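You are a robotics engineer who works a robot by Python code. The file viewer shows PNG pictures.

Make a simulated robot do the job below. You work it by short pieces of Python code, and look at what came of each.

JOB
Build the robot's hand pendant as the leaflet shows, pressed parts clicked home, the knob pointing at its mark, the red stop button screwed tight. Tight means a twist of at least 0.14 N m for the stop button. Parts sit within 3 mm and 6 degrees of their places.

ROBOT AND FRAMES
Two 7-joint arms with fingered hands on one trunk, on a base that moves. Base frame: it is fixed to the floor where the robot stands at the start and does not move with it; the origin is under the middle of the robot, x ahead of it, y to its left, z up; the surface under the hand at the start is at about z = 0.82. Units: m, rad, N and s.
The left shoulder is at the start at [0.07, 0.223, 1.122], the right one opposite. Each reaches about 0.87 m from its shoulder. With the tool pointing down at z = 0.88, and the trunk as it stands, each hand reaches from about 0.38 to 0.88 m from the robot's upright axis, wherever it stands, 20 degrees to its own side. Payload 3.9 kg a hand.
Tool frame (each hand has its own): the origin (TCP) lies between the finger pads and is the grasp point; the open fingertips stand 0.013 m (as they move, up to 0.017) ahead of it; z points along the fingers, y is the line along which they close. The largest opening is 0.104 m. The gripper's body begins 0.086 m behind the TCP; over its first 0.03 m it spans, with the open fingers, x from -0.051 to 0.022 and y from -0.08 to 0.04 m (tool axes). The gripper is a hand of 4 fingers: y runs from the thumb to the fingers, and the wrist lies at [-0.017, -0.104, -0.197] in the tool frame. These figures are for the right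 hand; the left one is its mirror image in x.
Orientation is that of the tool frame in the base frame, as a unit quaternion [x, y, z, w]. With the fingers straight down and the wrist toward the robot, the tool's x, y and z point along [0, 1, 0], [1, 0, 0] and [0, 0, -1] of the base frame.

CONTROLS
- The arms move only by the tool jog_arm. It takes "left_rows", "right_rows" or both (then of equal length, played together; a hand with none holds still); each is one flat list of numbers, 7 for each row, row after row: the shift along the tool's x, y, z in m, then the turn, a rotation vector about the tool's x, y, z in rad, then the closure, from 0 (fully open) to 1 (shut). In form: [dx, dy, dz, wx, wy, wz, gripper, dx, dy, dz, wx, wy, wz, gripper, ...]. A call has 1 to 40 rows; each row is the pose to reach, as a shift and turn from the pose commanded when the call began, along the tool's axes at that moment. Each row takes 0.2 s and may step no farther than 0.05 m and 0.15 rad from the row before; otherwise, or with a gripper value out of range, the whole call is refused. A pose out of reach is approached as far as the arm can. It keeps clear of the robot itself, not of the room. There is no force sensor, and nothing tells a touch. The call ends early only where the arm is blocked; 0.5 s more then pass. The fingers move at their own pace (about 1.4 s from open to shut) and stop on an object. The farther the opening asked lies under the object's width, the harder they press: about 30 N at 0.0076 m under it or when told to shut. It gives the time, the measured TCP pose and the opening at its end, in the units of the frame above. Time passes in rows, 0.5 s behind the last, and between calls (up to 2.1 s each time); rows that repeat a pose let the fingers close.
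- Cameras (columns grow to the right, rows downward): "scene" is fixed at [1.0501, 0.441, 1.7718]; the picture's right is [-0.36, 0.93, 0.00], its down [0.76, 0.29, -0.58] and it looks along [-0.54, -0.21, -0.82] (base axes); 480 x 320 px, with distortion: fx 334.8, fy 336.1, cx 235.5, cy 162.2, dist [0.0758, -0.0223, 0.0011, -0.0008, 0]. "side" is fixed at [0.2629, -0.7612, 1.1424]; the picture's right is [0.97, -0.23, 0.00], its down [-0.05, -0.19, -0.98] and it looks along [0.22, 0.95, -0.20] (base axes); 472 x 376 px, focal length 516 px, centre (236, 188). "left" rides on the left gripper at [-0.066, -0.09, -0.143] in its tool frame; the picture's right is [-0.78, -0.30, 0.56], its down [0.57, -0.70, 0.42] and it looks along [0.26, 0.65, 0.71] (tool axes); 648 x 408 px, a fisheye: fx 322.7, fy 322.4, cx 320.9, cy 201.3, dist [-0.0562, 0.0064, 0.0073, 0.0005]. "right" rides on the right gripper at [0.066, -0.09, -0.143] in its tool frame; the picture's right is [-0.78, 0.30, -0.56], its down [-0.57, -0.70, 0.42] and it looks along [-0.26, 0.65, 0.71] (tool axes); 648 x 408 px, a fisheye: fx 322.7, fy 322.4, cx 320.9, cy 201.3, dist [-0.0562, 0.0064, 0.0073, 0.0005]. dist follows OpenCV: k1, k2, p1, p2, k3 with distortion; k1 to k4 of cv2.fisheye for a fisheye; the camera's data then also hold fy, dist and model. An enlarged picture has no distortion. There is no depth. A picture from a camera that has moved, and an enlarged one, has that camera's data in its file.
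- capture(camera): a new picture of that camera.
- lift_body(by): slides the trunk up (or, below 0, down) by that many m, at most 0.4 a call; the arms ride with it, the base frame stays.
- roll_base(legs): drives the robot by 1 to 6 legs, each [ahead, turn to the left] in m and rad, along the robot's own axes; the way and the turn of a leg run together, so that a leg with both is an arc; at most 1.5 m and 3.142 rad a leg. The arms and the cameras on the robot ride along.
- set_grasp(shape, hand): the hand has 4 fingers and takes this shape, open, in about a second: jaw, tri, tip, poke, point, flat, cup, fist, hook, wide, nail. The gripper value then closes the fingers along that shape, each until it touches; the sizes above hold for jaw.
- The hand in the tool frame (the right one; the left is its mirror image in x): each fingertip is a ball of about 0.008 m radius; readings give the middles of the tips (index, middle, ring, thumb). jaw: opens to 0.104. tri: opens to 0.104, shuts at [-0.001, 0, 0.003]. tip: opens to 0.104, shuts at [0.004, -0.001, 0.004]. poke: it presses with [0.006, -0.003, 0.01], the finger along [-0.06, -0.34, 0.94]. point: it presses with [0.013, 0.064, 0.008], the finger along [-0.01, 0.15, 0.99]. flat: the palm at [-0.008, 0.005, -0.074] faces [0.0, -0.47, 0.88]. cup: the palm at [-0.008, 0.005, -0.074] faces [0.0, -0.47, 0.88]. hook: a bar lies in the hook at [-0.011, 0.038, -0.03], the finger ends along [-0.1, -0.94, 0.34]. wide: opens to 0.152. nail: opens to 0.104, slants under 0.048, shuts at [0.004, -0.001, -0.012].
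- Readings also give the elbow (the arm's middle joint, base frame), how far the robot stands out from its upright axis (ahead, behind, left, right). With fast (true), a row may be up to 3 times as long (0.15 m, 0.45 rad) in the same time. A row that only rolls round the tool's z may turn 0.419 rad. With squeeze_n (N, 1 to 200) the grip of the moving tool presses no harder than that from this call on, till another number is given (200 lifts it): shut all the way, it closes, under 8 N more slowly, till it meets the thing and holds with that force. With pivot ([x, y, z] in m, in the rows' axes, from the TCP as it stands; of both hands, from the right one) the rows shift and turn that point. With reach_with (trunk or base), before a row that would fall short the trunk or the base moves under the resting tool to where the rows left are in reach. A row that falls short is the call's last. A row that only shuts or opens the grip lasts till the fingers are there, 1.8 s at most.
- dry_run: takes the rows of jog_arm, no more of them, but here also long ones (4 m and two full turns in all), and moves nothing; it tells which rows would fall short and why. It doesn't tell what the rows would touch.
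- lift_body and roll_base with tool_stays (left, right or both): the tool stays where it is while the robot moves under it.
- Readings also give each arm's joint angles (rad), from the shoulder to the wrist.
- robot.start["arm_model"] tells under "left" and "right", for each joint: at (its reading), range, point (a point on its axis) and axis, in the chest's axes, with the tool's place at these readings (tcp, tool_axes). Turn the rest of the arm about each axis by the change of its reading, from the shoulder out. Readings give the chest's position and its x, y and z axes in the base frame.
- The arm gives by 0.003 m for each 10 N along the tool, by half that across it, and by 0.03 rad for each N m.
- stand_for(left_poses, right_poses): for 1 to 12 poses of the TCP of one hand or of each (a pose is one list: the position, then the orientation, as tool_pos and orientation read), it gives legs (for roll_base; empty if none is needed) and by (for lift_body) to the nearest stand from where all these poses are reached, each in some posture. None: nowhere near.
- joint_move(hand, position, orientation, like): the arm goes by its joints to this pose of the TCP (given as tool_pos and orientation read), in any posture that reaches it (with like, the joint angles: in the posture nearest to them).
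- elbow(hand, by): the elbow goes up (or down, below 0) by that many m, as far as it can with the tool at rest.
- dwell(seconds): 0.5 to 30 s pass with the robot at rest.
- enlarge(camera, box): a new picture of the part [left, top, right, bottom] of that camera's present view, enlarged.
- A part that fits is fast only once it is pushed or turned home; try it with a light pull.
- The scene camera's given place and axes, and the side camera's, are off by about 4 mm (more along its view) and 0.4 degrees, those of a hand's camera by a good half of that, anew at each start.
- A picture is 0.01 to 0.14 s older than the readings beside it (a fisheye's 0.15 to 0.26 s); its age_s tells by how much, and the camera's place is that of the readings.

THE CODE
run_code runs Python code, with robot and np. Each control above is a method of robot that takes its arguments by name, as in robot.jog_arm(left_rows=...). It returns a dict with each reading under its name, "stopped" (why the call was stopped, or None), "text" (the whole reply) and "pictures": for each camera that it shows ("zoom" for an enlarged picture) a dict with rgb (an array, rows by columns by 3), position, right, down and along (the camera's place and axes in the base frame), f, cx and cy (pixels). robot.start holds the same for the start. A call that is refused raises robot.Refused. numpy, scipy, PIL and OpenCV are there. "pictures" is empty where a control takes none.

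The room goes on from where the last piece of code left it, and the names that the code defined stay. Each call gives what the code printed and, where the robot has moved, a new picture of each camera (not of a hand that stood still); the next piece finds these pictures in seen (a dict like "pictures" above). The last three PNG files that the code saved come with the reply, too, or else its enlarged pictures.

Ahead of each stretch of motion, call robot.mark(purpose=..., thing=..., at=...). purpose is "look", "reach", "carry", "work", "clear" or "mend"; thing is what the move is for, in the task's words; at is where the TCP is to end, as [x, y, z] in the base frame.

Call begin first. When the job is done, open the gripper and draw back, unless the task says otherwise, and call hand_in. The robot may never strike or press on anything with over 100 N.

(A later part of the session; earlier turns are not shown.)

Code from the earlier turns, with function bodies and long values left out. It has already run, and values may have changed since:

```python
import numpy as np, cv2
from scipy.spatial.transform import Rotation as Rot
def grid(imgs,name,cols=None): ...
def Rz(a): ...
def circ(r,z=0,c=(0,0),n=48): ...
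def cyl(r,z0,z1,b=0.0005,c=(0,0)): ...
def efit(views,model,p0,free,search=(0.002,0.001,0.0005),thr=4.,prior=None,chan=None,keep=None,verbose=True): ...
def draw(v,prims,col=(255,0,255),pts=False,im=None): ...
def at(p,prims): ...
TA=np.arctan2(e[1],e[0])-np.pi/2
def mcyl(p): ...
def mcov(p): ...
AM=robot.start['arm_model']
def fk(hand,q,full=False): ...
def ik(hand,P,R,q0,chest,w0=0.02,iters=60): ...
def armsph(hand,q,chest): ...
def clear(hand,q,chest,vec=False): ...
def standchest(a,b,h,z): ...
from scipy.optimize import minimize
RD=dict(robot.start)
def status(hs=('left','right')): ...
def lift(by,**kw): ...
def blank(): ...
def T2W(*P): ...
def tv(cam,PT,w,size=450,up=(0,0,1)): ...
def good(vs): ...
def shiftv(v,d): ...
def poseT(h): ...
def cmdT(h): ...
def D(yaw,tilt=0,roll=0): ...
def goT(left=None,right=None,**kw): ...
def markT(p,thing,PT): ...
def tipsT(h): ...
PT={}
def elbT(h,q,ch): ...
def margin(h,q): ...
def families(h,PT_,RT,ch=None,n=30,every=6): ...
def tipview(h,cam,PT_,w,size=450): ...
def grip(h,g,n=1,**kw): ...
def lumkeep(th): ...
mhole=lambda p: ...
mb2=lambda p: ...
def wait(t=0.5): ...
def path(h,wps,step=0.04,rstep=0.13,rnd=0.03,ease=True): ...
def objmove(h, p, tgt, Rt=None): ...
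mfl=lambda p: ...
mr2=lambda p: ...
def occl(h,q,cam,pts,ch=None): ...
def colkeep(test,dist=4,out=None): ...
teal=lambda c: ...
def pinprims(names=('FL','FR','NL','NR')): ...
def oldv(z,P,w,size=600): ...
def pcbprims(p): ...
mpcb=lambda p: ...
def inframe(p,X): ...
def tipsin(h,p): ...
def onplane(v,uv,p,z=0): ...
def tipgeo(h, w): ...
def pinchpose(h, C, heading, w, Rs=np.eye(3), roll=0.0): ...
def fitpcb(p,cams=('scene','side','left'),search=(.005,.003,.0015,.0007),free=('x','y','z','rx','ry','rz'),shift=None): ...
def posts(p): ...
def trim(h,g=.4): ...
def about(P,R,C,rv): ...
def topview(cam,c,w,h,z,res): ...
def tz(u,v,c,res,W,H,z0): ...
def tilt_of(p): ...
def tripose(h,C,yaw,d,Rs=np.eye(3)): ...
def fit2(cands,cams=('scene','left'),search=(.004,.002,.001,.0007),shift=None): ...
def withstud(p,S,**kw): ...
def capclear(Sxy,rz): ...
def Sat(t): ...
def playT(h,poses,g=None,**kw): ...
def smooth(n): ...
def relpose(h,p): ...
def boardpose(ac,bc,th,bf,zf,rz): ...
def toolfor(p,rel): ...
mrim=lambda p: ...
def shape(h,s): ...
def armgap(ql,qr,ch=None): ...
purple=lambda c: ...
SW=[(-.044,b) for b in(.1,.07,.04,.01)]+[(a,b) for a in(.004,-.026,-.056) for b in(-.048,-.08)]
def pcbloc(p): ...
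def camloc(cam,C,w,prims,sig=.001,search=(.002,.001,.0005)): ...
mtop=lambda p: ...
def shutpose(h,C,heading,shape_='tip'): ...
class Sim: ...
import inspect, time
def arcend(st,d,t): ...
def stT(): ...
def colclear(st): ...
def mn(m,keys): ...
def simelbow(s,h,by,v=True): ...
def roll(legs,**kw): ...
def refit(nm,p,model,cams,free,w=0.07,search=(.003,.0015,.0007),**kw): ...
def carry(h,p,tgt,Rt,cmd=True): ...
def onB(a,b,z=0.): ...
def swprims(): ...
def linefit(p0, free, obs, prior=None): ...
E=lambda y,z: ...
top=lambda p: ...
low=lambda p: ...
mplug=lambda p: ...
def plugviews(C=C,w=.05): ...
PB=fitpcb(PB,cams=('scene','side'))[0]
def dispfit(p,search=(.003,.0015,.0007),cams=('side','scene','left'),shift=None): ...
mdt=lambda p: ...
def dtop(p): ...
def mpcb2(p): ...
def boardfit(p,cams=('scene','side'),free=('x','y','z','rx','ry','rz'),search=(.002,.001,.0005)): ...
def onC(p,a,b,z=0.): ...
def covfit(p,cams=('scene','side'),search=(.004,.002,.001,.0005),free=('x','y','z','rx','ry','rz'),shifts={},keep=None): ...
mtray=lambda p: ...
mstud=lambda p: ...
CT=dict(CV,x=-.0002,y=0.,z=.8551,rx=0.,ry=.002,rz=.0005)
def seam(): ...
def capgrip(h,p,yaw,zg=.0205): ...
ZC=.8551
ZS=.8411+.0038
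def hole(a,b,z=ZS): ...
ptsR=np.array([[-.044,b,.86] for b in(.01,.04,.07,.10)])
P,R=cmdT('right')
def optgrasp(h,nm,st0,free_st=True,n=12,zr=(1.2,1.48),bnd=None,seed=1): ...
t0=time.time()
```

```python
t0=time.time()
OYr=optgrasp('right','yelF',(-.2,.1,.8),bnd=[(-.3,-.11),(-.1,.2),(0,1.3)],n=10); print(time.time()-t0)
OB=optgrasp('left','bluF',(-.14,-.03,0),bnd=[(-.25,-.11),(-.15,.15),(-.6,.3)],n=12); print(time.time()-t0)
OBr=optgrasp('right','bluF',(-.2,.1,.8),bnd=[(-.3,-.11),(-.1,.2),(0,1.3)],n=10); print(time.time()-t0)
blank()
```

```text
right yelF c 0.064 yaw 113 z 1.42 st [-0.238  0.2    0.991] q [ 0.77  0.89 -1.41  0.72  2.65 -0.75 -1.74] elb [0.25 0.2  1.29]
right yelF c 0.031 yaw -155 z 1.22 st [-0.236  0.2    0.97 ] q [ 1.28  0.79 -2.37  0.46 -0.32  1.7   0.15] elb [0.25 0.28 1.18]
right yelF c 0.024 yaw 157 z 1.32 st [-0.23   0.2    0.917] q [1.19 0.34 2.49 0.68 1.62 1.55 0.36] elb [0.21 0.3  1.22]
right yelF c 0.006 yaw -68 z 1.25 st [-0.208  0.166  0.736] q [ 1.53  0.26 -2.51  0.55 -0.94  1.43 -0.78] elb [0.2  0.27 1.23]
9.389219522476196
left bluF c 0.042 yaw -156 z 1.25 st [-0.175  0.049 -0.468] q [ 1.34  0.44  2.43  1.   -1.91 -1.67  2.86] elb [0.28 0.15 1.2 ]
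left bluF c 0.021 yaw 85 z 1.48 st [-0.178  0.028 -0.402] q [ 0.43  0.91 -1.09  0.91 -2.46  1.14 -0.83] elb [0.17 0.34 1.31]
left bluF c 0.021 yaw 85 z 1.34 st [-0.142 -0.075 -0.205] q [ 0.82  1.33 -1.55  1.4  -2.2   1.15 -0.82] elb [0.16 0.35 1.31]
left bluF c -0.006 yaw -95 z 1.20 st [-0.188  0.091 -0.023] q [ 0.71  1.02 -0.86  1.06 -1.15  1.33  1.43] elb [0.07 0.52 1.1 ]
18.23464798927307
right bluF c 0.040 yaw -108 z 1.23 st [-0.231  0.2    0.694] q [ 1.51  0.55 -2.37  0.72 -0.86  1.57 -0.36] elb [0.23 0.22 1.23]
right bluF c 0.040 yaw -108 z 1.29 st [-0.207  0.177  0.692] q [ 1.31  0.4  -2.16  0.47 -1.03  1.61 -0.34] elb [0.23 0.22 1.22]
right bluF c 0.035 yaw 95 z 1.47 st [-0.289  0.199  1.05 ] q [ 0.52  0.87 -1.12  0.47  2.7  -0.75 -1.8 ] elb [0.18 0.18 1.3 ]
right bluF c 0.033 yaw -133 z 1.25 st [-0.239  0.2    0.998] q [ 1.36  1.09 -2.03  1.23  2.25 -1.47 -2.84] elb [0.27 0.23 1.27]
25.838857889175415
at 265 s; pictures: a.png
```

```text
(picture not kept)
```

```python
def capgrip(h,p,yaw,zg=.0205,lean=(0,0)):
    C=np.array([p['x'],p['y'],p['z']+zg]); P,R=tripose(h,C,yaw,.016)
    if any(lean): dR=Rot.from_rotvec(R[:,0]*np.radians(lean[0])+R[:,1]*np.radians(lean[1])).as_matrix(); P=C+dR@(P-C); R=dR@R
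    return P,R
def optg(h,nm,st,z,yw0,q0=None,lean=(0,10),n=6,ywb=60,seed=1,verbose=True):
    rg=np.array(AM[h]['range']); rs=np.random.default_rng(seed); out=[]; p=PT[nm]; ch=standchest(*st,z)
    def eq(x):
        G,Rg=capgrip(h,p,np.degrees(x[7]),lean=np.degrees(x[8:10])); P,R=fk(h,x[:7]); P=ch[1]@P+ch[0]; R=ch[1]@R
        return np.r_[P-T2W(G),.2*Rot.from_matrix(R@(Rz(TA)@Rg).T).as_rotvec()]
    def ineq(x):
        q=x[:7]; d=clear(h,q,ch,vec=True)
        return np.r_[d['leaf'],d['wall'],d['fence'],d['body']+.02,(q-rg[:,0])*.3,(rg[:,1]-q)*.3,(q[3]-.3)*.3]-x[10]
    for k in range(n):
        G,Rg=capgrip(h,p,yw0); qq=np.array(q0) if (k==0 and q0 is not None) else rg[:,0]+(rg[:,1]-rg[:,0])*rs.uniform(.15,.85,7)
        q,e=ik(h,T2W(G),Rz(TA)@Rg,qq,ch,iters=30); L=np.radians(lean)+1e-6
        s=minimize(lambda x:-x[10],np.r_[q,np.radians(yw0),0,0,0],jac=lambda x:-np.eye(11)[10],method='SLSQP',bounds=[tuple(r) for r in rg]+[tuple(np.radians([yw0-ywb,yw0+ywb])),(-L[0],L[0]),(-L[1],L[1]),(-.2,.08)],constraints=[dict(type='eq',fun=eq),dict(type='ineq',fun=ineq)],options=dict(maxiter=40))
        if np.abs(eq(s.x)).max()<1e-3 and ineq(s.x).min()>-1e-3: out.append(s.x)
    out.sort(key=lambda x:-x[10])
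    if out and verbose:
        x=out[0]; print(' ',h,nm,'z',z,'c %.3f'%x[10],'yaw %.0f'%np.degrees(x[7]),'lean',np.degrees(x[8:10]).round(0),'q',x[:7].round(2),'elb',elbT(h,x[:7],ch).round(2),{k:v for k,v in clear(h,x[:7],ch).items() if k in('leaf','wall')})
    elif verbose: print(' ',h,nm,'z',z,'none')
    return out
t0=time.time()
for st in((-.125,-.025,0),(-.14,-.06,-.15),(-.15,-.02,-.3)):
    print(st,'col %.3f'%colclear(st))
    for z in(1.30,1.38):
        for ln in((0,0),(5,10)):
            optg('left','yelF',st,z,100,[.65,1.32,-1.55,1.08,-1.88,1.09,-.74],ln,n=2)
            optg('left','bluF',st,z,90,[.82,1.33,-1.55,1.4,-2.2,1.15,-.82],ln,n=2)
        optg('right','blkF',st,z,70,[.6,.5,-.4,1.0,1.3,-1.4,-1.],(0,0),n=2)
print(time.time()-t0); blank()
```

```text
(-0.125, -0.025, 0) col 0.043
  left yelF z 1.3 c 0.042 yaw 100 lean [0. 0.] q [ 1.34  1.06 -2.12  1.22 -1.77  1.13 -0.78] elb [0.18 0.38 1.31] {'leaf': 0.042, 'wall': 0.097}
  left bluF z 1.3 c 0.021 yaw 85 lean [-0.  0.] q [ 1.21  1.09 -1.81  1.47 -2.11  1.29 -0.75] elb [0.17 0.4  1.29] {'leaf': 0.021, 'wall': 0.118}
  left yelF z 1.3 c 0.060 yaw 98 lean [ 5. 10.] q [ 1.43  0.96 -2.37  1.06 -1.37  1.05 -1.12] elb [0.2  0.36 1.31] {'leaf': 0.06, 'wall': 0.091}
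  left bluF z 1.3 c 0.035 yaw 76 lean [-5. 10.] q [ 1.37  0.94 -2.06  1.38 -2.    1.28 -0.9 ] elb [0.2  0.36 1.3 ] {'leaf': 0.035, 'wall': 0.157}
  right blkF z 1.3 c 0.057 yaw 84 lean [-0.  0.] q [ 1.61  0.21 -2.37  1.32  0.94  0.22  0.83] elb [ 0.25 -0.2   1.3 ] {'leaf': 0.057, 'wall': 0.43}
  left yelF z 1.38 c 0.042 yaw 100 lean [0. 0.] q [ 1.09  0.89 -1.95  0.94 -1.85  1.08 -0.82] elb [0.18 0.36 1.31] {'leaf': 0.042, 'wall': 0.097}
  left bluF z 1.38 c 0.021 yaw 85 lean [-0.  0.] q [ 0.98  0.92 -1.67  1.23 -2.24  1.23 -0.78] elb [0.17 0.38 1.3 ] {'leaf': 0.021, 'wall': 0.138}
  left yelF z 1.38 c 0.060 yaw 96 lean [ 5. 10.] q [ 1.19  0.79 -2.29  0.77 -1.35  0.99 -1.18] elb [0.2  0.34 1.32] {'leaf': 0.06, 'wall': 0.091}
  left bluF z 1.38 c 0.035 yaw 76 lean [-5. 10.] q [ 1.13  0.79 -1.93  1.12 -2.11  1.23 -0.93] elb [0.2  0.34 1.31] {'leaf': 0.035, 'wall': 0.176}
  right blkF z 1.38 c 0.057 yaw 84 lean [-0.  0.] q [ 1.3   0.1  -2.35  0.91  0.53  0.31  1.11] elb [ 0.23 -0.2   1.28] {'leaf': 0.057, 'wall': 0.43}
(-0.14, -0.06, -0.15) col 0.040
  left yelF z 1.3 c 0.042 yaw 100 lean [0. 0.] q [ 1.25  1.27 -2.12  1.21 -1.76  1.05 -0.85] elb [0.18 0.35 1.31] {'leaf': 0.042, 'wall': 0.097}
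  left bluF z 1.3 c 0.021 yaw 85 lean [-0.  0.] q [ 1.08  1.33 -1.77  1.5  -2.12  1.2  -0.8 ] elb [0.17 0.37 1.3 ] {'leaf': 0.021, 'wall': 0.147}
  left yelF z 1.3 c 0.060 yaw 99 lean [ 5. 10.] q [ 1.34  1.17 -2.37  1.04 -1.35  1.   -1.2 ] elb [0.2  0.33 1.31] {'leaf': 0.06, 'wall': 0.091}
  left bluF z 1.3 c 0.035 yaw 76 lean [-5. 10.] q [ 1.28  1.2  -2.04  1.43 -2.05  1.21 -0.93] elb [0.2  0.33 1.31] {'leaf': 0.035, 'wall': 0.179}
  right blkF z 1.3 c 0.048 yaw 95 lean [-0.  0.] q [ 1.31 -0.23 -1.58  0.5   2.19 -0.8  -1.19] elb [ 0.16 -0.18  1.21] {'leaf': 0.048, 'wall': 0.428}
  left yelF z 1.38 c 0.042 yaw 100 lean [0. 0.] q [ 0.96  1.09 -1.89  0.93 -1.83  1.   -0.88] elb [0.19 0.33 1.32] {'leaf': 0.042, 'wall': 0.097}
  left bluF z 1.38 c 0.021 yaw 85 lean [-0.  0.] q [ 0.82  1.15 -1.56  1.26 -2.25  1.16 -0.81] elb [0.17 0.35 1.31] {'leaf': 0.021, 'wall': 0.164}
  left yelF z 1.38 c 0.060 yaw 96 lean [ 5. 10.] q [ 1.1   0.97 -2.33  0.76 -1.24  0.9  -1.28] elb [0.21 0.3  1.32] {'leaf': 0.06, 'wall': 0.091}
  left bluF z 1.38 c 0.035 yaw 76 lean [-5. 10.] q [ 1.01  1.03 -1.85  1.18 -2.15  1.17 -0.95] elb [0.2  0.32 1.32] {'leaf': 0.035, 'wall': 0.179}
  right blkF z 1.38 c 0.008 yaw 70 lean [-0.  0.] q [ 1.04 -0.32 -1.45  0.42  1.63 -0.51 -0.7 ] elb [ 0.12 -0.17  1.23] {'leaf': 0.008, 'wall': 0.429}
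(-0.15, -0.02, -0.3) col 0.032
  left yelF z 1.3 c 0.042 yaw 100 lean [0. 0.] q [ 1.    1.47 -1.81  1.34 -1.89  1.14 -0.77] elb [0.19 0.39 1.31] {'leaf': 0.042, 'wall': 0.097}
  left bluF z 1.3 c 0.021 yaw 85 lean [-0.  0.] q [ 0.85  1.46 -1.54  1.59 -2.15  1.27 -0.73] elb [0.18 0.39 1.29] {'leaf': 0.021, 'wall': 0.122}
  left yelF z 1.3 c 0.060 yaw 96 lean [ 5. 10.] q [ 1.17  1.4  -2.1   1.19 -1.57  1.06 -1.1 ] elb [0.2  0.37 1.32] {'leaf': 0.06, 'wall': 0.091}
  left bluF z 1.3 c 0.035 yaw 76 lean [-5. 10.] q [ 1.07  1.36 -1.81  1.53 -2.12  1.31 -0.89] elb [0.21 0.36 1.3 ] {'leaf': 0.035, 'wall': 0.15}
  right blkF z 1.3 c 0.027 yaw 82 lean [-0.  0.] q [ 1.27 -0.31 -1.49  0.48  1.97 -0.75 -1.02] elb [ 0.12 -0.16  1.2 ] {'leaf': 0.027, 'wall': 0.429}
  left yelF z 1.38 c 0.042 yaw 100 lean [0. 0.] q [ 0.72  1.26 -1.56  1.08 -1.98  1.1  -0.79] elb [0.19 0.37 1.31] {'leaf': 0.042, 'wall': 0.097}
  left bluF z 1.38 c 0.021 yaw 85 lean [-0.  0.] q [ 0.76  1.25 -1.56  1.35 -2.2   1.16 -0.7 ] elb [0.2  0.37 1.32] {'leaf': 0.021, 'wall': 0.149}
  left yelF z 1.38 c 0.060 yaw 96 lean [ 5. 10.] q [ 0.85  1.21 -1.8   0.92 -1.64  1.03 -1.13] elb [0.21 0.35 1.32] {'leaf': 0.06, 'wall': 0.091}
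  left bluF z 1.38 c 0.035 yaw 76 lean [-5. 10.] q [ 0.81  1.17 -1.61  1.28 -2.23  1.26 -0.9 ] elb [0.21 0.35 1.31] {'leaf': 0.035, 'wall': 0.167}
  right blkF z 1.38 c -0.022 yaw 52 lean [-0.  0.] q [ 1.06 -0.4  -1.75  0.41  1.53 -0.35 -0.18] elb [ 0.09 -0.15  1.23] {'leaf': -0.022, 'wall': 0.431}
38.95921349525452
at 265 s; pictures: a.png
```

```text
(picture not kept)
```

```python
stF=(-.128,-.025,0); ch=standchest(*stF,1.34)
for nm,yw,ln in(('yelF',100,(0,0)),('bluF',85,(0,8))):
    G,Rg=capgrip('left',PT[nm],yw,lean=ln); print(nm)
    F=families('left',G,Rg,ch,n=16,every=0)
    for i,f in enumerate(F):
        print(' family',i)
        for q in f[::4]:
            c=clear('left',q,ch)
            if min(c.values())>-0.01: print('   ',np.round(q,2),'elb',elbT('left',q,ch).round(2),'leaf',c['leaf'],'wall',c['wall'],'m %.2f'%margin('left',q))
blank()
```

```text
yelF
 family 0
    [ 1.42  0.81 -2.52  1.06 -1.42  0.9  -0.79] elb [0.22 0.33 1.33] leaf 0.042 wall 0.097 m 0.04
    [ 1.36  0.87 -2.36  1.06 -1.56  0.97 -0.78] elb [0.21 0.35 1.33] leaf 0.042 wall 0.097 m 0.20
    [ 1.29  0.93 -2.2   1.07 -1.69  1.05 -0.79] elb [0.19 0.36 1.32] leaf 0.042 wall 0.097 m 0.37
    [ 1.21  0.98 -2.03  1.07 -1.81  1.11 -0.8 ] elb [0.18 0.38 1.31] leaf 0.042 wall 0.097 m 0.54
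    [ 1.12  1.01 -1.85  1.08 -1.92  1.18 -0.82] elb [0.17 0.39 1.3 ] leaf 0.035 wall 0.097 m 0.71
    [ 1.02  1.03 -1.67  1.09 -2.03  1.24 -0.84] elb [0.16 0.4  1.28] leaf 0.028 wall 0.097 m 0.76
    [ 0.93  1.04 -1.5   1.11 -2.14  1.3  -0.88] elb [0.15 0.4  1.27] leaf 0.02 wall 0.097 m 0.70
    [ 0.83  1.04 -1.32  1.12 -2.25  1.36 -0.91] elb [0.13 0.41 1.25] leaf 0.012 wall 0.097 m 0.62
    [ 0.73  1.02 -1.14  1.13 -2.35  1.41 -0.96] elb [0.12 0.41 1.24] leaf 0.004 wall 0.097 m 0.51
    [ 0.63  0.99 -0.97  1.14 -2.47  1.46 -1.01] elb [0.11 0.41 1.22] leaf -0.005 wall 0.097 m 0.40
 family 1
    [ 1.35 -0.18  2.48  1.15 -2.56 -0.57  1.7 ] elb [0.22 0.11 1.24] leaf -0.007 wall 0.097 m 0.09
 family 2
bluF
 family 0
    [ 1.49  0.69 -2.5   1.18 -1.49  0.96 -0.86] elb [0.23 0.3  1.34] leaf 0.027 wall 0.179 m 0.06
    [ 1.42  0.77 -2.35  1.18 -1.63  1.04 -0.86] elb [0.22 0.32 1.33] leaf 0.027 wall 0.179 m 0.21
    [ 1.35  0.83 -2.19  1.19 -1.75  1.12 -0.87] elb [0.21 0.33 1.32] leaf 0.027 wall 0.179 m 0.37
    [ 1.26  0.88 -2.03  1.2  -1.87  1.2  -0.89] elb [0.2  0.35 1.31] leaf 0.027 wall 0.163 m 0.54
    [ 1.17  0.92 -1.86  1.21 -1.98  1.27 -0.92] elb [0.19 0.36 1.3 ] leaf 0.027 wall 0.15 m 0.71
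    [ 1.07  0.95 -1.69  1.22 -2.09  1.34 -0.95] elb [0.18 0.37 1.28] leaf 0.027 wall 0.139 m 0.66
    [ 0.97  0.96 -1.52  1.23 -2.2   1.41 -0.99] elb [0.16 0.38 1.26] leaf 0.022 wall 0.131 m 0.60
    [ 0.87  0.96 -1.34  1.24 -2.31  1.47 -1.04] elb [0.15 0.39 1.25] leaf 0.013 wall 0.126 m 0.54
    [ 0.76  0.94 -1.17  1.26 -2.41  1.52 -1.09] elb [0.14 0.39 1.23] leaf 0.003 wall 0.123 m 0.45
    [ 0.66  0.91 -1.01  1.27 -2.53  1.57 -1.15] elb [0.12 0.39 1.21] leaf -0.006 wall 0.123 m 0.33
 family 1
 family 2
at 265 s; pictures: a.png
```

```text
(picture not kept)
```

```python
P,R=cmdT('right')
markT('clear','cover',(.08,-.28,.94))
playT('right',[(P+[0,0,-.002],R),(P+[0,0,-.002],R)],g=[.78,.78],quiet=True)
lift(.05); status()
PT['yelN']=refit('yelN',PT['yelN'],mcyl,('scene','left'),['x','y'])
G,Rg=capgrip('left',PT['yelN'],0)
wr=[((.08,-.28,.94),D(38))]; wl=[(G+[-.008,.008,.05],Rg,.70),(G+[0,0,.025],Rg,.70,.02),(G,Rg,.70,.012)]
s1=Sim(); print(s1.jog('right',wr)); print(s1.jog('left',[w[:2] for w in wl])); print(occl('right',s1.q['right'],'side',ptsR))
blank()
```

```text
left T [-0.0004  0.2706  0.9842] err mm [-0.4  0.6 -0.8] mrad [-3.  1.  2.] gap 0.068 q [0.136, 1.279, -0.696, 2.258, 0.744, -0.738, 0.4] {'leaf': 0.168, 'wall': 0.067, 'fence': 0.707, 'table': 0.262, 'body': 0.194} chest z 1.3502
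right T [-0.0051 -0.0133  0.919 ] err mm [ 1.7  0.6 -0.9] mrad [-0.  4. -2.] gap 0.0236 q [-0.063, 0.637, -0.634, 2.194, 0.801, -1.119, -0.508] {'leaf': 0.158, 'wall': 0.545, 'fence': 0.099, 'table': 0.188, 'body': 0.105} chest z 1.3502
yelN {'x': 0.0709, 'y': 0.1928} ['scene n=74 med=0.04', 'left n=56 med=0.52']
jog right q=[-0.6, 0.7, 0.05, 2.27, 0.75, -0.94, -0.16] elb=[-0.33 -0.46  1.16] {'l.wall': 0.067, 'r.fence': 0.059}
{'l.leaf': 0.168, 'l.wall': 0.067, 'l.fence': 0.707, 'l.table': 0.262, 'l.body': 0.194, 'l.lim': 0.26, 'r.leaf': 0.155, 'r.wall': 0.564, 'r.fence': 0.059, 'r.table': 0.194, 'r.body': 0.109, 'r.lim': 0.2, 'arms': 0.222, 'col': 0.263, 'err': 9}
jog left q=[0.18, 0.61, -0.9, 1.73, 0.05, -0.84, 0.81] elb=[-0.36  0.33  1.11] {'l.leaf': 0.05}
{'l.leaf': 0.05, 'l.wall': 0.078, 'l.fence': 0.673, 'l.table': 0.109, 'l.body': 0.15, 'l.lim': 0.3, 'r.leaf': 0.311, 'r.wall': 0.781, 'r.fence': 0.083, 'r.table': 0.231, 'r.body': 0.18, 'r.lim': 0.24, 'arms': 0.335, 'col': 0.263, 'err': 9}
[0.069, 0.065, 0.061, 0.057]
at 268 s; pictures: scene, right, left, side, a.png
```

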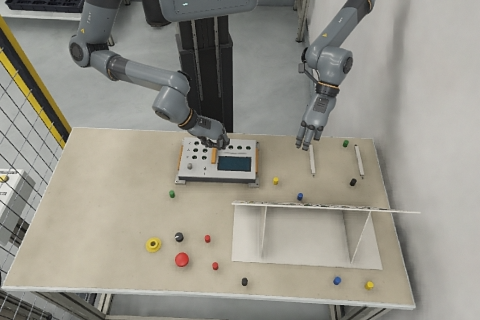

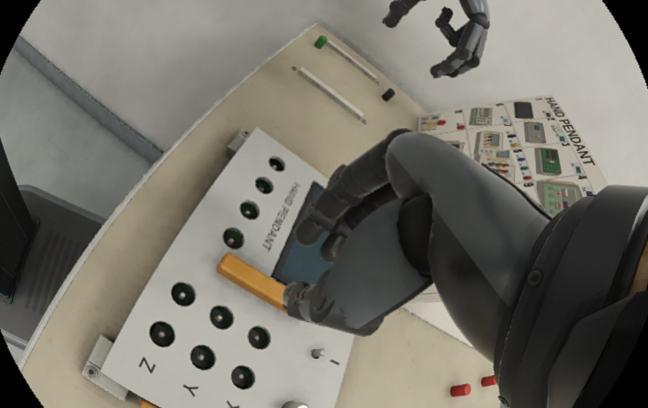

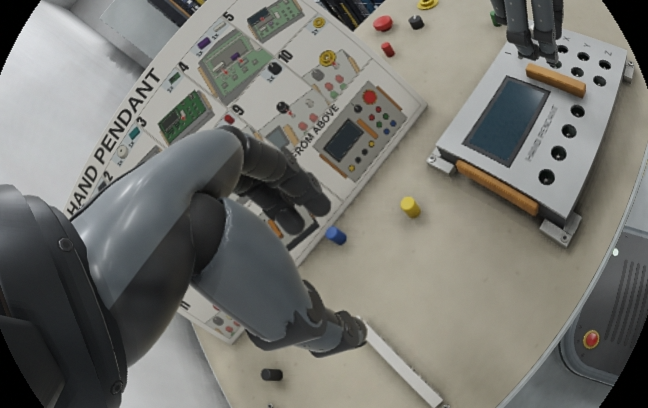

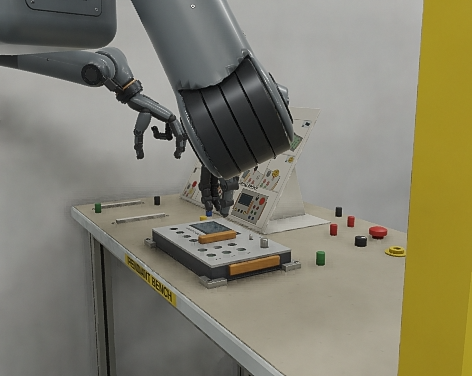

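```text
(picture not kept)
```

```python
CT,vs=covfit(CT,search=(.001,.0005)); CT['ry']=.002; CT['rx']=0.
def covloc(cam,C=None,w=.16): return camloc(cam,onC(CT,-.03,.0) if C is None else C,w,mcov(CT))[0]
sr=covloc('right',onC(CT,-.03,-.02),.2); sl=covloc('left',onC(CT,-.02,.04),.2)
mstem=lambda p: at(p,[cyl(.0018,.0045,.009,.0007,c) for c in SW])
vs=[shiftv(tv('right',onC(CT,-.03,-.064,-.004),.10,700),sr),shiftv(tv('right',onC(CT,-.044,.055,-.004),.11,700),sr),shiftv(tv('left',onC(CT,-.044,.055,-.004),.11,700),sl)]
q=efit(vs,mstem,dict(PB,z=.8411,rx=0,ry=.002),['x','y','rz'],search=(.0012,.0006))
ims=[draw(v,mcov(CT),(0,255,255),im=draw(v,mstem(q))) for v in vs]
for nm,c,r_,h,z0,b in(('stud',(.046,-.090),.007,.030,.015,.002),('shaft',(.050,-.040),.003,.0235,.015,.0012)):
    X=onB(*c); v2=[tv(k,X+[0,0,.02],.04,350) for k in('scene','side')]
    q2=efit(v2,mstud,dict(x=X[0],y=X[1],z=X[2],r=r_,h=h,z0=z0,b=b),['x','y'],search=(.001,.0005)); print(nm,'hole',onC(CT,*c).round(4))
ims.append(tv('side',onC(CT,.048,-.065,.005),.07,700)['rgb'])
grid(ims,'a.png',2)
```

```text
{'x': -0.0002, 'y': -0.0006, 'z': 0.8553, 'rx': 0.0008, 'ry': -0.0001, 'rz': 0.0005} ['scene n=828 med=0.22', 'scene n=872 med=0.14', 'side n=972 med=0.11', 'side n=1082 med=0.11']
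{'x': -0.0015, 'y': 0.0005, 'z': 0.0005} ['right n=1009 med=0.09']
shift [ 1.51 -0.5  -0.48] tool [-1.52 -0.52  0.42]
{'x': -0.0008, 'y': 0.0015, 'z': 0.001} ['left n=1216 med=0.10']
shift [ 0.81 -1.51 -0.97] tool [-1.14  1.28  0.97]
{'x': -0.0003, 'y': -0.0003, 'rz': 0.0014} ['right n=298 med=0.15', 'right n=193 med=0.22', 'left n=182 med=0.23']
{'x': 0.0456, 'y': -0.0903} ['scene n=69 med=0.13', 'side n=71 med=0.06']
stud hole [ 0.0458 -0.0906  0.8552]
{'x': 0.0496, 'y': -0.0403} ['scene n=61 med=0.06', 'side n=54 med=0.05']
shaft hole [ 0.0498 -0.0406  0.8552]
at 268 s; pictures: a.png
```

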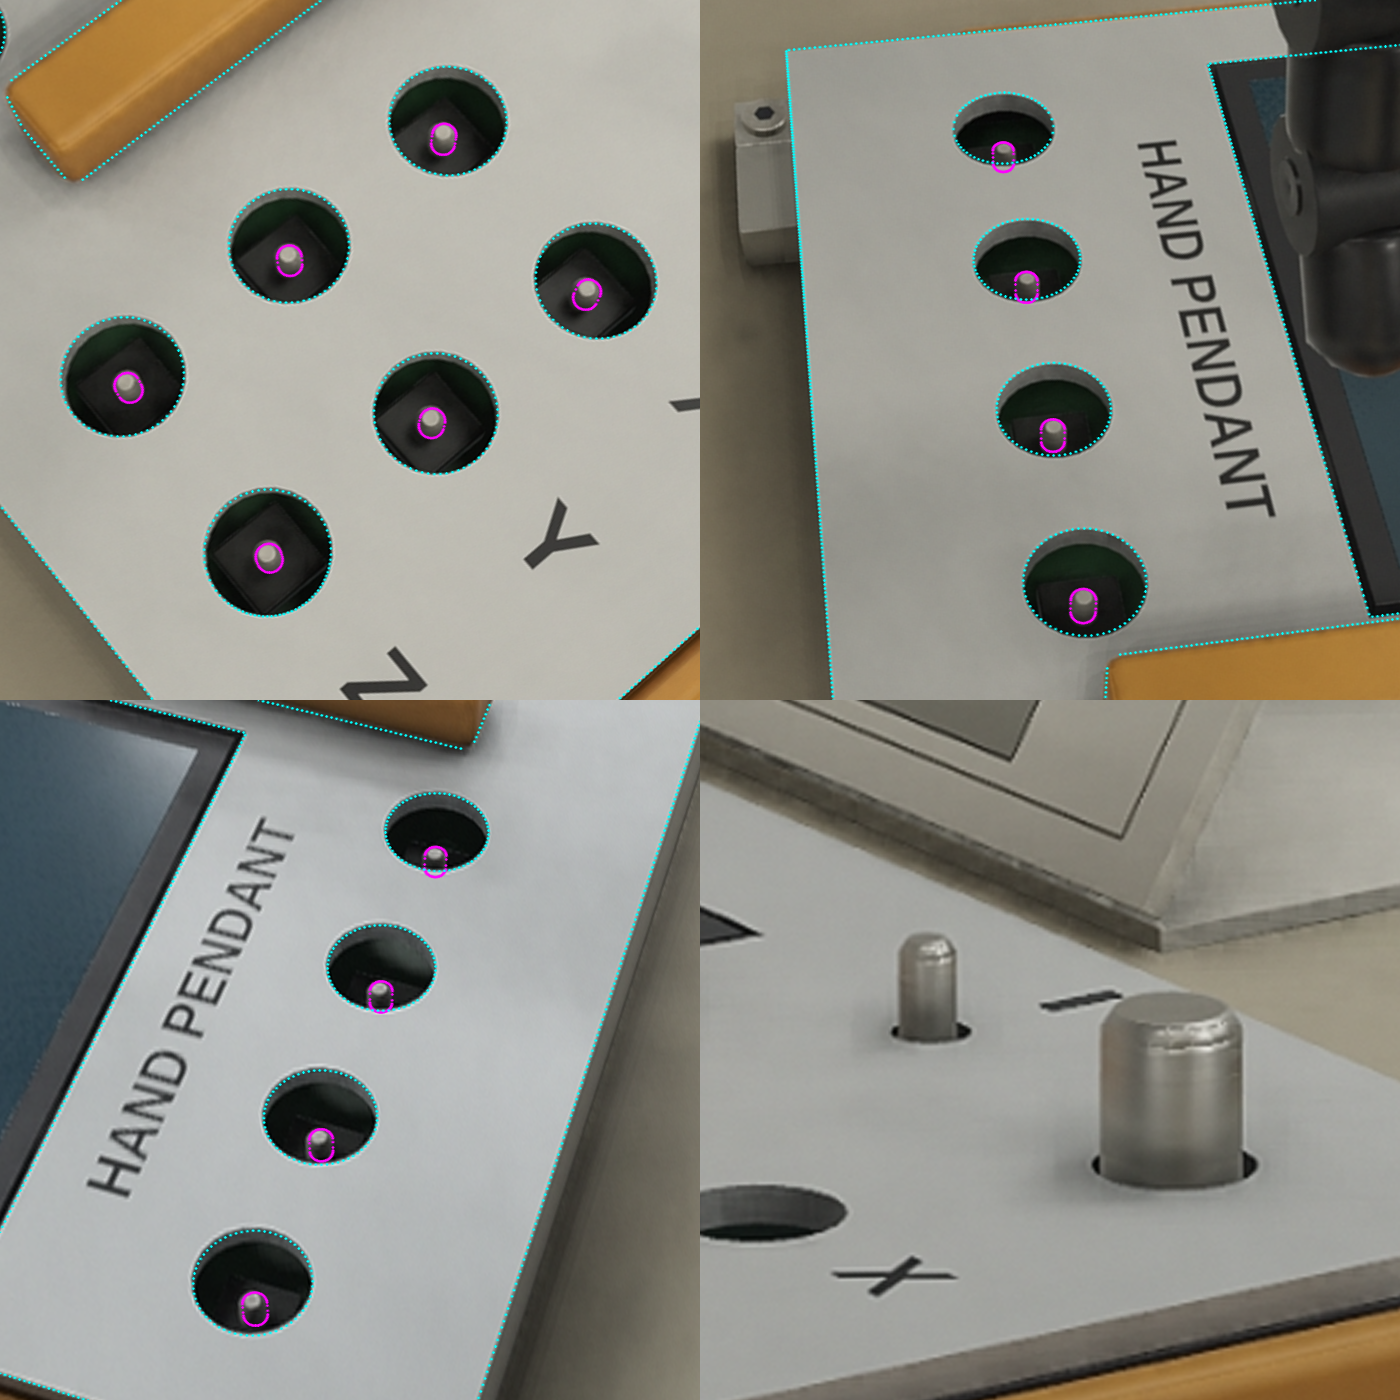

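```python
CT['y']=-.0004; PB.update(x=-.0003,y=-.0003,rz=.001)
PT['yelN']['x']=.0705
G,Rg=capgrip('left',PT['yelN'],0)
wl=[(G+[-.008,.008,.05],Rg,.70),(G+[0,0,.025],Rg,.70,.02),(G,Rg,.70,.012)]
markT('reach','yellow cap',G)
goT(left=wl,right=wr); wait()
def tricentre(h,d=.016):
    # where a cylinder would be centred if the three tips closed evenly
    t=tipsT(h); P,R=poseT(h); m=(t[0]+t[1])/2; return (m+t[3])/2+R[:,1]*.0019
def capcheck(h,nm,cams,w=.06):
    p=PT[nm]; print('tips',tipsin(h,p)[[0,1,3]].tolist(),'centre off',np.round((tricentre(h)-[p['x'],p['y'],p['z']])*1e3,1))
    grid([draw(v,mcyl(p)) for v in good([tv(c,(p['x'],p['y'],p['z']+.016),w,450) for c in cams])],'a.png',3)
capcheck('left','yelN',('left','side','scene'))
```

```text
left T [0.0675 0.1929 0.8446] err mm [-1.2  1.3 -0.6] mrad [-3.  1. -4.] gap 0.0294 q [0.168, 0.609, -0.885, 1.724, 0.052, -0.833, 0.796] {'leaf': 0.05, 'wall': 0.182, 'fence': 0.674, 'table': 0.108, 'body': 0.153} chest z 1.3507
right T [ 0.0814 -0.2801  0.9386] err mm [ 1.4 -0.1 -1.4] mrad [ 1.  4. -3.] gap 0.0236 q [-0.578, 0.707, 0.044, 2.257, 0.754, -0.942, -0.162] {'leaf': 0.313, 'wall': 0.782, 'fence': 0.082, 'table': 0.23, 'body': 0.182} chest z 1.3507
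tips [[20.1, -9.0, 19.8], [21.3, 10.9, 20.4], [-27.3, -0.1, 19.6]] centre off [-1.4  0.4 19.9]
at 271 s; pictures: scene, right, left, side, a.png
```

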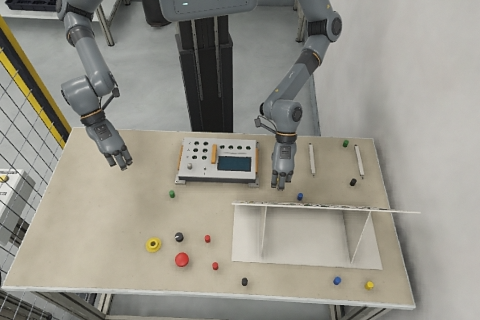

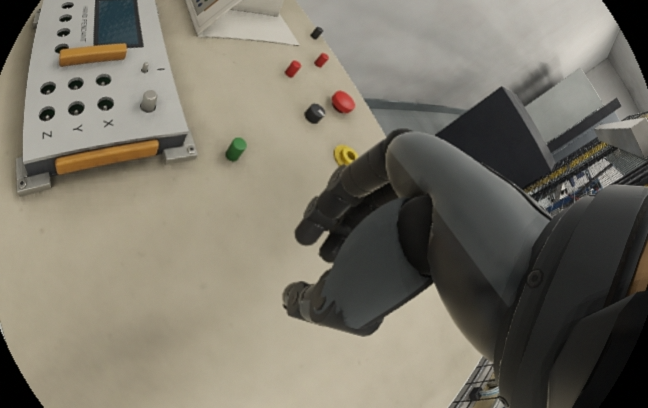

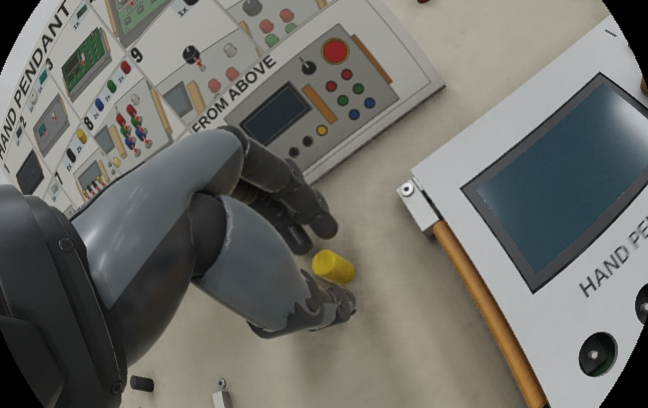

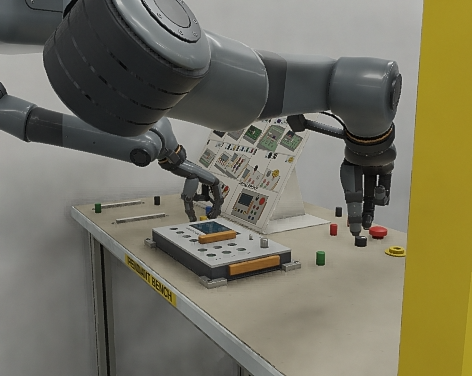

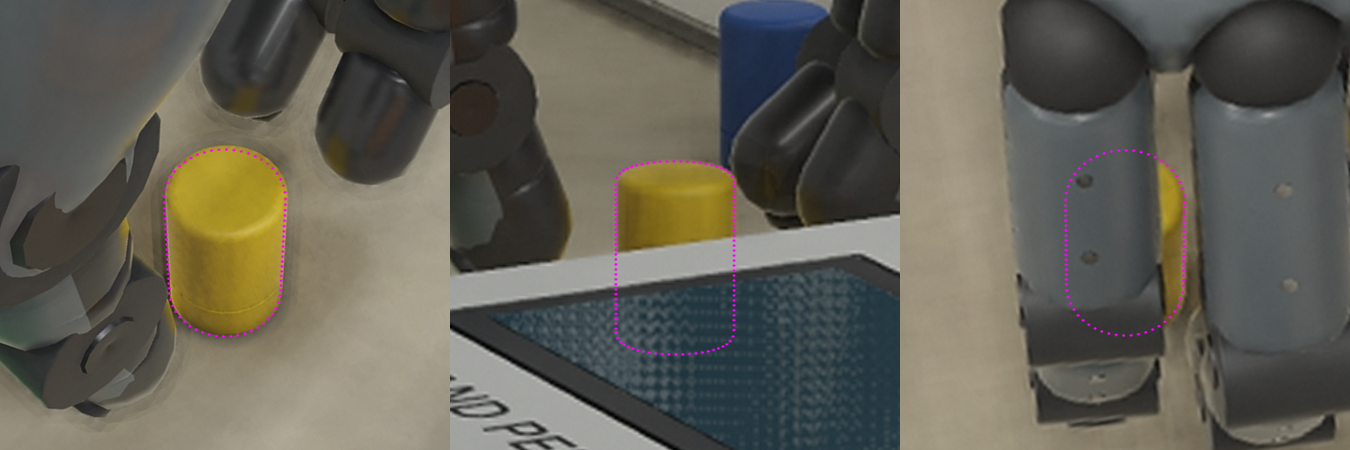

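```python
P,R=cmdT('left'); P1=P+[.0011,-.0008,.0002]
playT('left',[(P1,R)],g=[.76],quiet=True)
grip('left',1.0,squeeze_n=15); print(tipsin('left',PT['yelN'])[[0,1,3]].tolist())
HL=hole(-.044,.010); Gp,Rp=capgrip('left',HL,20)
markT('carry','yellow cap',Gp)
P,R=cmdT('left'); hov=Gp+[0,0,ZC-ZS+.006]
wl=[(P+[0,0,.008],R,None,.006),(P+[-.005,-.005,.058],R,None,.025),(hov+[0.004,.008,.022],Rp),(hov,Rp,None,.01)]
s1=Sim(); print(s1.jog('left',[w[:2] for w in wl]))
goT(left=wl,step=.035); wait()
print(RD['left_fingertips'],RD['left_finger_gap'])
c=tricentre('left'); CP=dict(PT['yelN'],x=c[0],y=c[1],z=c[2]-.0203,rx=0,ry=0)
sl=covloc('left',onC(CT,-.03,-.04),.16); sr=covloc('right',onC(CT,-.02,-.05),.2)
C=np.array([CP['x'],CP['y'],CP['z']+.007])
vs=good([shiftv(tv('left',C,.05,500),sl),tv('side',C,.05,500),tv('scene',C,.05,500)]); v=tv('right',C,.05,500)
if not v.get('bad'): vs.append(shiftv(v,sr))
grid([draw(v,mcov(CT),(0,255,255),im=draw(v,mcyl(CP))) for v in vs],'a.png',2)
```

```text
left gap 0.0077 [[-8.0, 12.1, 4.0], [10.8, 9.0, 4.4], [30.2, -7.5, -54.2], [-0.6, -16.7, 3.1]]
[[11.1, -9.0, 20.8], [8.1, 9.8, 20.3], [-17.6, -1.5, 21.2]]
jog left q=[-0.07, 0.27, -1.2, 1.87, -0.6, -1.39, 1.3] elb=[-0.41  0.22  1.07] {'l.leaf': 0.053, 'l.body': 0.048}
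{'l.leaf': 0.053, 'l.wall': 0.167, 'l.fence': 0.457, 'l.table': 0.118, 'l.body': 0.048, 'l.lim': 0.52, 'r.leaf': 0.308, 'r.wall': 0.781, 'r.fence': 0.079, 'r.table': 0.23, 'r.body': 0.182, 'r.lim': 0.26, 'arms': 0.178, 'col': 0.263, 'err': 9}
left T [-0.0462  0.009   0.8835] err mm [-0.8  1.1 -1.6] mrad [ 3. -0. -1.] gap 0.0083 q [-0.058, 0.279, -1.201, 1.866, -0.588, -1.389, 1.306] {'leaf': 0.176, 'wall': 0.292, 'fence': 0.457, 'table': 0.147, 'body': 0.064} chest z 1.3518
[[-0.008, 0.0101, 0.0042], [0.0117, 0.0101, 0.0022], [0.0307, -0.0037, -0.0637], [0.0004, -0.0132, 0.0013]] 0.0084
{'x': -0.0011, 'y': -0.0011, 'z': 0.0019} ['left n=952 med=0.08']
shift [ 1.1   1.08 -1.87] tool [0.64 1.38 1.9 ]
{'x': -0.0004, 'y': -0.0008, 'z': -0.0002} ['right n=1060 med=0.09']
shift [0.38 0.84 0.16] tool [ 0.43  0.81 -0.16]
at 276 s; pictures: scene, left, side, a.png
```

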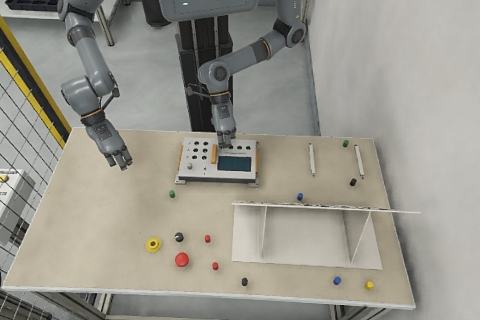

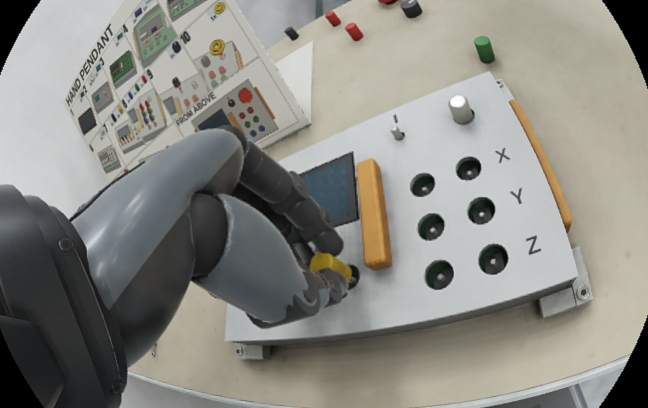

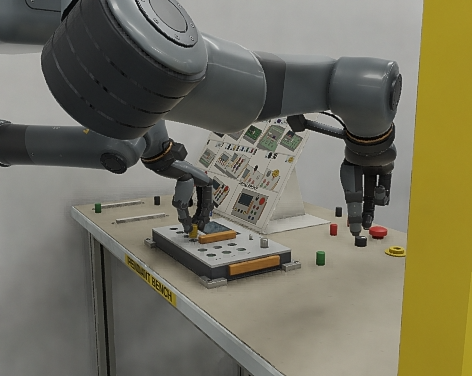

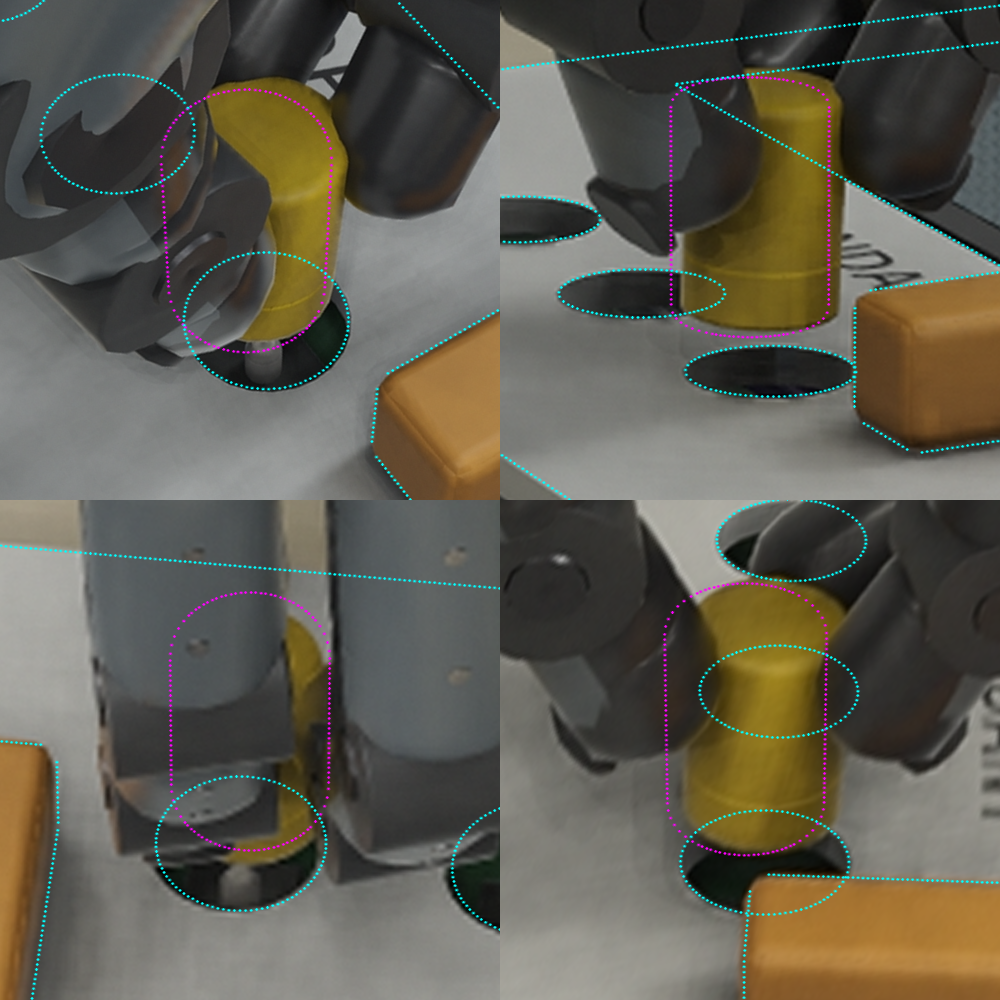

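```python
def mcap(p): return at(p,[dict(k='hull',V=np.vstack([circ(.0072,0),circ(.00795,.0008),circ(.00795,.0218),circ(.0076,.0226),circ(.0068,.023)]),r=0)])
def iscol(c,col):
    c=c.astype(float); r,g,b=c[...,0],c[...,1],c[...,2]; mx=c.max(-1)
    if col=='yel': return (r>b*1.9+8)&(g>b*1.7+6)&(g>r*.72)
    if col=='red': return (r>g*1.9+5)&(r>b*1.9+5)
    if col=='grn': return (g>r*1.35+4)&(g>b*1.25+3)
    if col=='blu': return (b>r*1.6+5)&(b>g*1.25+3)
    if col=='blk': return mx<85
def capkeep(col,dist=5):
    def keep(v,y,S,P):
        im=v['rgb']; H,W=im.shape[:2]; g=lambda s:im[np.clip((y[:,1]+s*S[:,5]).astype(int),0,H-1),np.clip((y[:,0]+s*S[:,4]).astype(int),0,W-1)]
        i,o=g(-dist),g(dist); ok=iscol(i,col)&~iscol(o,col)
        bright=o.astype(float).min(1)>80
        return ok&bright if col=='blk' else ok
    return keep
def capviews(p,cams,w=.05,size=500,locs=None):
    C=np.array([p['x'],p['y'],p['z']+.009]); vs=[]
    for c in cams:
        v=tv(c,C,w,size)
        if v.get('bad'): continue
        if c in('left','right'): v=shiftv(v,locs[c] if locs and c in locs else camloc(c,onC(CT,-.03,np.clip(p['y'],-.05,.05)),.18,mcov(CT))[0])
        vs.append(v)
    return vs
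def capfit(p,col,vs,search=(.002,.001,.0005,.0004),free=('x','y','z','rx','ry'),prior=None):
    q=efit(vs,mcap,p,list(free),search=search,keep=capkeep(col),prior=prior or dict(rx=.08,ry=.08),thr=2.5)
    grid([draw(v,mcov(CT),(0,255,255),im=draw(v,mcap(q),pts=True)) for v in vs],'a.png',2 if len(vs)==4 else 3); return q
CP=capfit(dict(CP,x=CP['x']+.0015),'yel',vs); print(HL)
```

```text
{'x': -0.045, 'y': 0.0106, 'z': 0.8613, 'rx': -0.0158, 'ry': 0.0549} ['left n=79 med=0.07', 'side n=104 med=0.04', 'scene n=33 med=0.09', 'right n=85 med=0.12']
{'x': np.float64(-0.04424837390523695), 'y': np.float64(0.009577492593279292), 'z': 0.8449}
at 276 s; pictures: a.png
```

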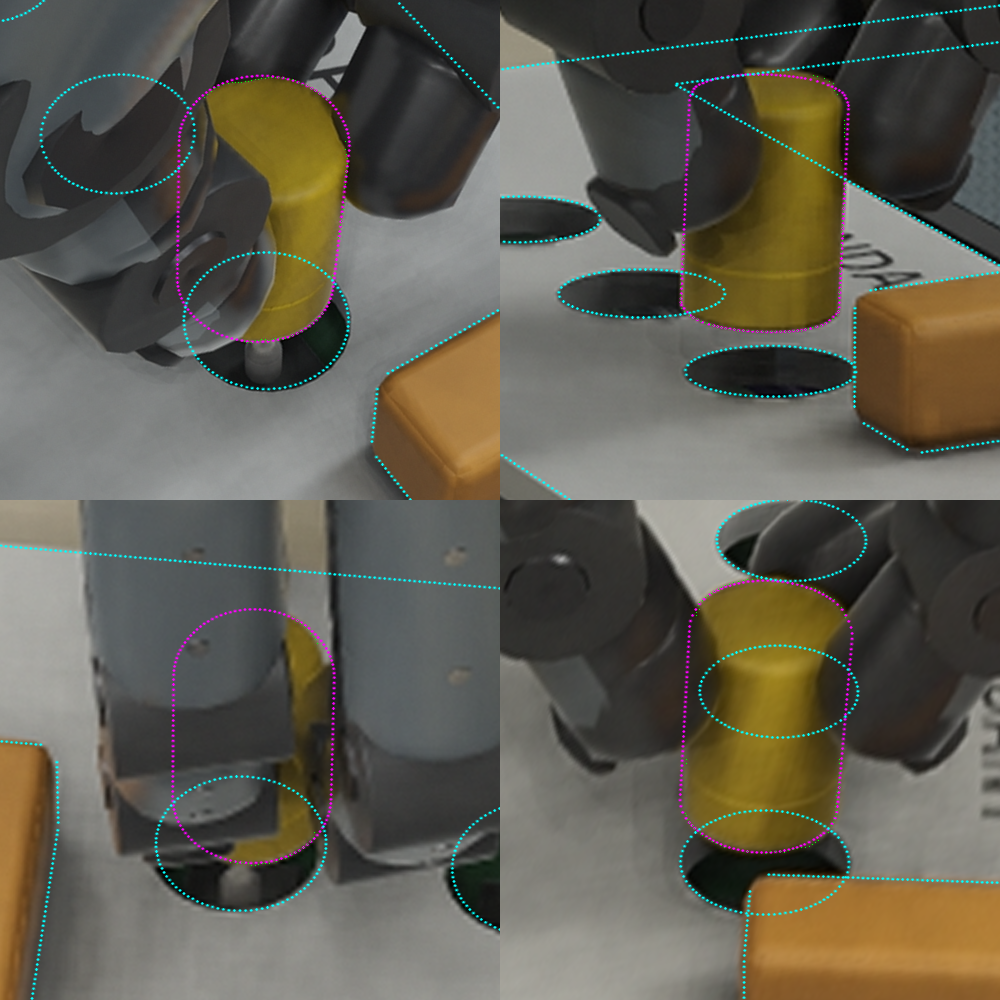

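```python
def capalign(h,CP,HL,zb):
    return carry(h,dict(CP,rz=0),(HL['x'],HL['y'],zb),np.eye(3))
Pq,Rq=capalign('left',CP,HL,ZC+.003)
goT(left=[(Pq,Rq,None,.002),(Pq+[0,0,-.007],Rq,None,.0025)]); wait()
CP=dict(CP,x=HL['x'],y=HL['y'],z=ZC-.004,rx=0,ry=0)
def capkeep(col,dist=5):
    def keep(v,y,S,P):
        im=v['rgb']; H,W=im.shape[:2]; g=lambda s:im[np.clip((y[:,1]+s*S[:,5]).astype(int),0,H-1),np.clip((y[:,0]+s*S[:,4]).astype(int),0,W-1)]
        i,o=g(-dist),g(dist); ok=iscol(i,col)&~iscol(o,col)
        ok&=(P[:,2]>ZC+.0005)|(np.abs(P[:,0])>.085)|(np.abs(P[:,1])>.13)
        bright=o.astype(float).min(1)>80
        return ok&bright if col=='blk' else ok
    return keep
def capkeep(col,dist=5):
    def keep(v,y,S,P):
        im=v['rgb']; H,W=im.shape[:2]; g=lambda s:im[np.clip((y[:,1]+s*S[:,5]).astype(int),0,H-1),np.clip((y[:,0]+s*S[:,4]).astype(int),0,W-1)]
        i,o=g(-dist),g(dist); ok=iscol(i,col)&~iscol(o,col)
        ok&=(P[:,2]>ZC+.0005)|(np.abs(P[:,0])>.085)|(np.abs(P[:,1])>.13)
        return ok&(o.astype(float).min(1)>80) if col=='blk' else ok
    return keep
vs=capviews(dict(CP,z=CP['z']+.004),('left','side','scene','right'))
CP=capfit(CP,'yel',vs,search=(.0015,.0007,.0004)); print(tipsT('left')[[0,1,3],2]-ZC)
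```

```text
left T [-0.045   0.0069  0.8757] err mm [1.  0.4 0.9] mrad [-3.  4.  0.] gap 0.0084 q [-0.063, 0.291, -1.222, 1.824, -0.658, -1.34, 1.375] {'leaf': 0.174, 'wall': 0.289, 'fence': 0.454, 'table': 0.133, 'body': 0.071} chest z 1.3518
{'x': 0.0004, 'y': -0.0018, 'z': 0.0016} ['left n=871 med=0.08']
shift [-0.38  1.84 -1.56] tool [1.87 0.17 1.56]
{'x': -0.0002, 'y': -0.0003, 'z': -0.0005} ['right n=1026 med=0.07']
shift [0.24 0.31 0.47] tool [ 0.1   0.38 -0.47]
{'x': -0.0439, 'y': 0.0091, 'z': 0.8525, 'rx': 0.0385, 'ry': 0.0113} ['left n=49 med=0.13', 'side n=47 med=0.05', 'scene n=16 med=0.06', 'right n=35 med=0.06']
[0.0173 0.0191 0.0185]
at 278 s; pictures: scene, left, side, a.png
```

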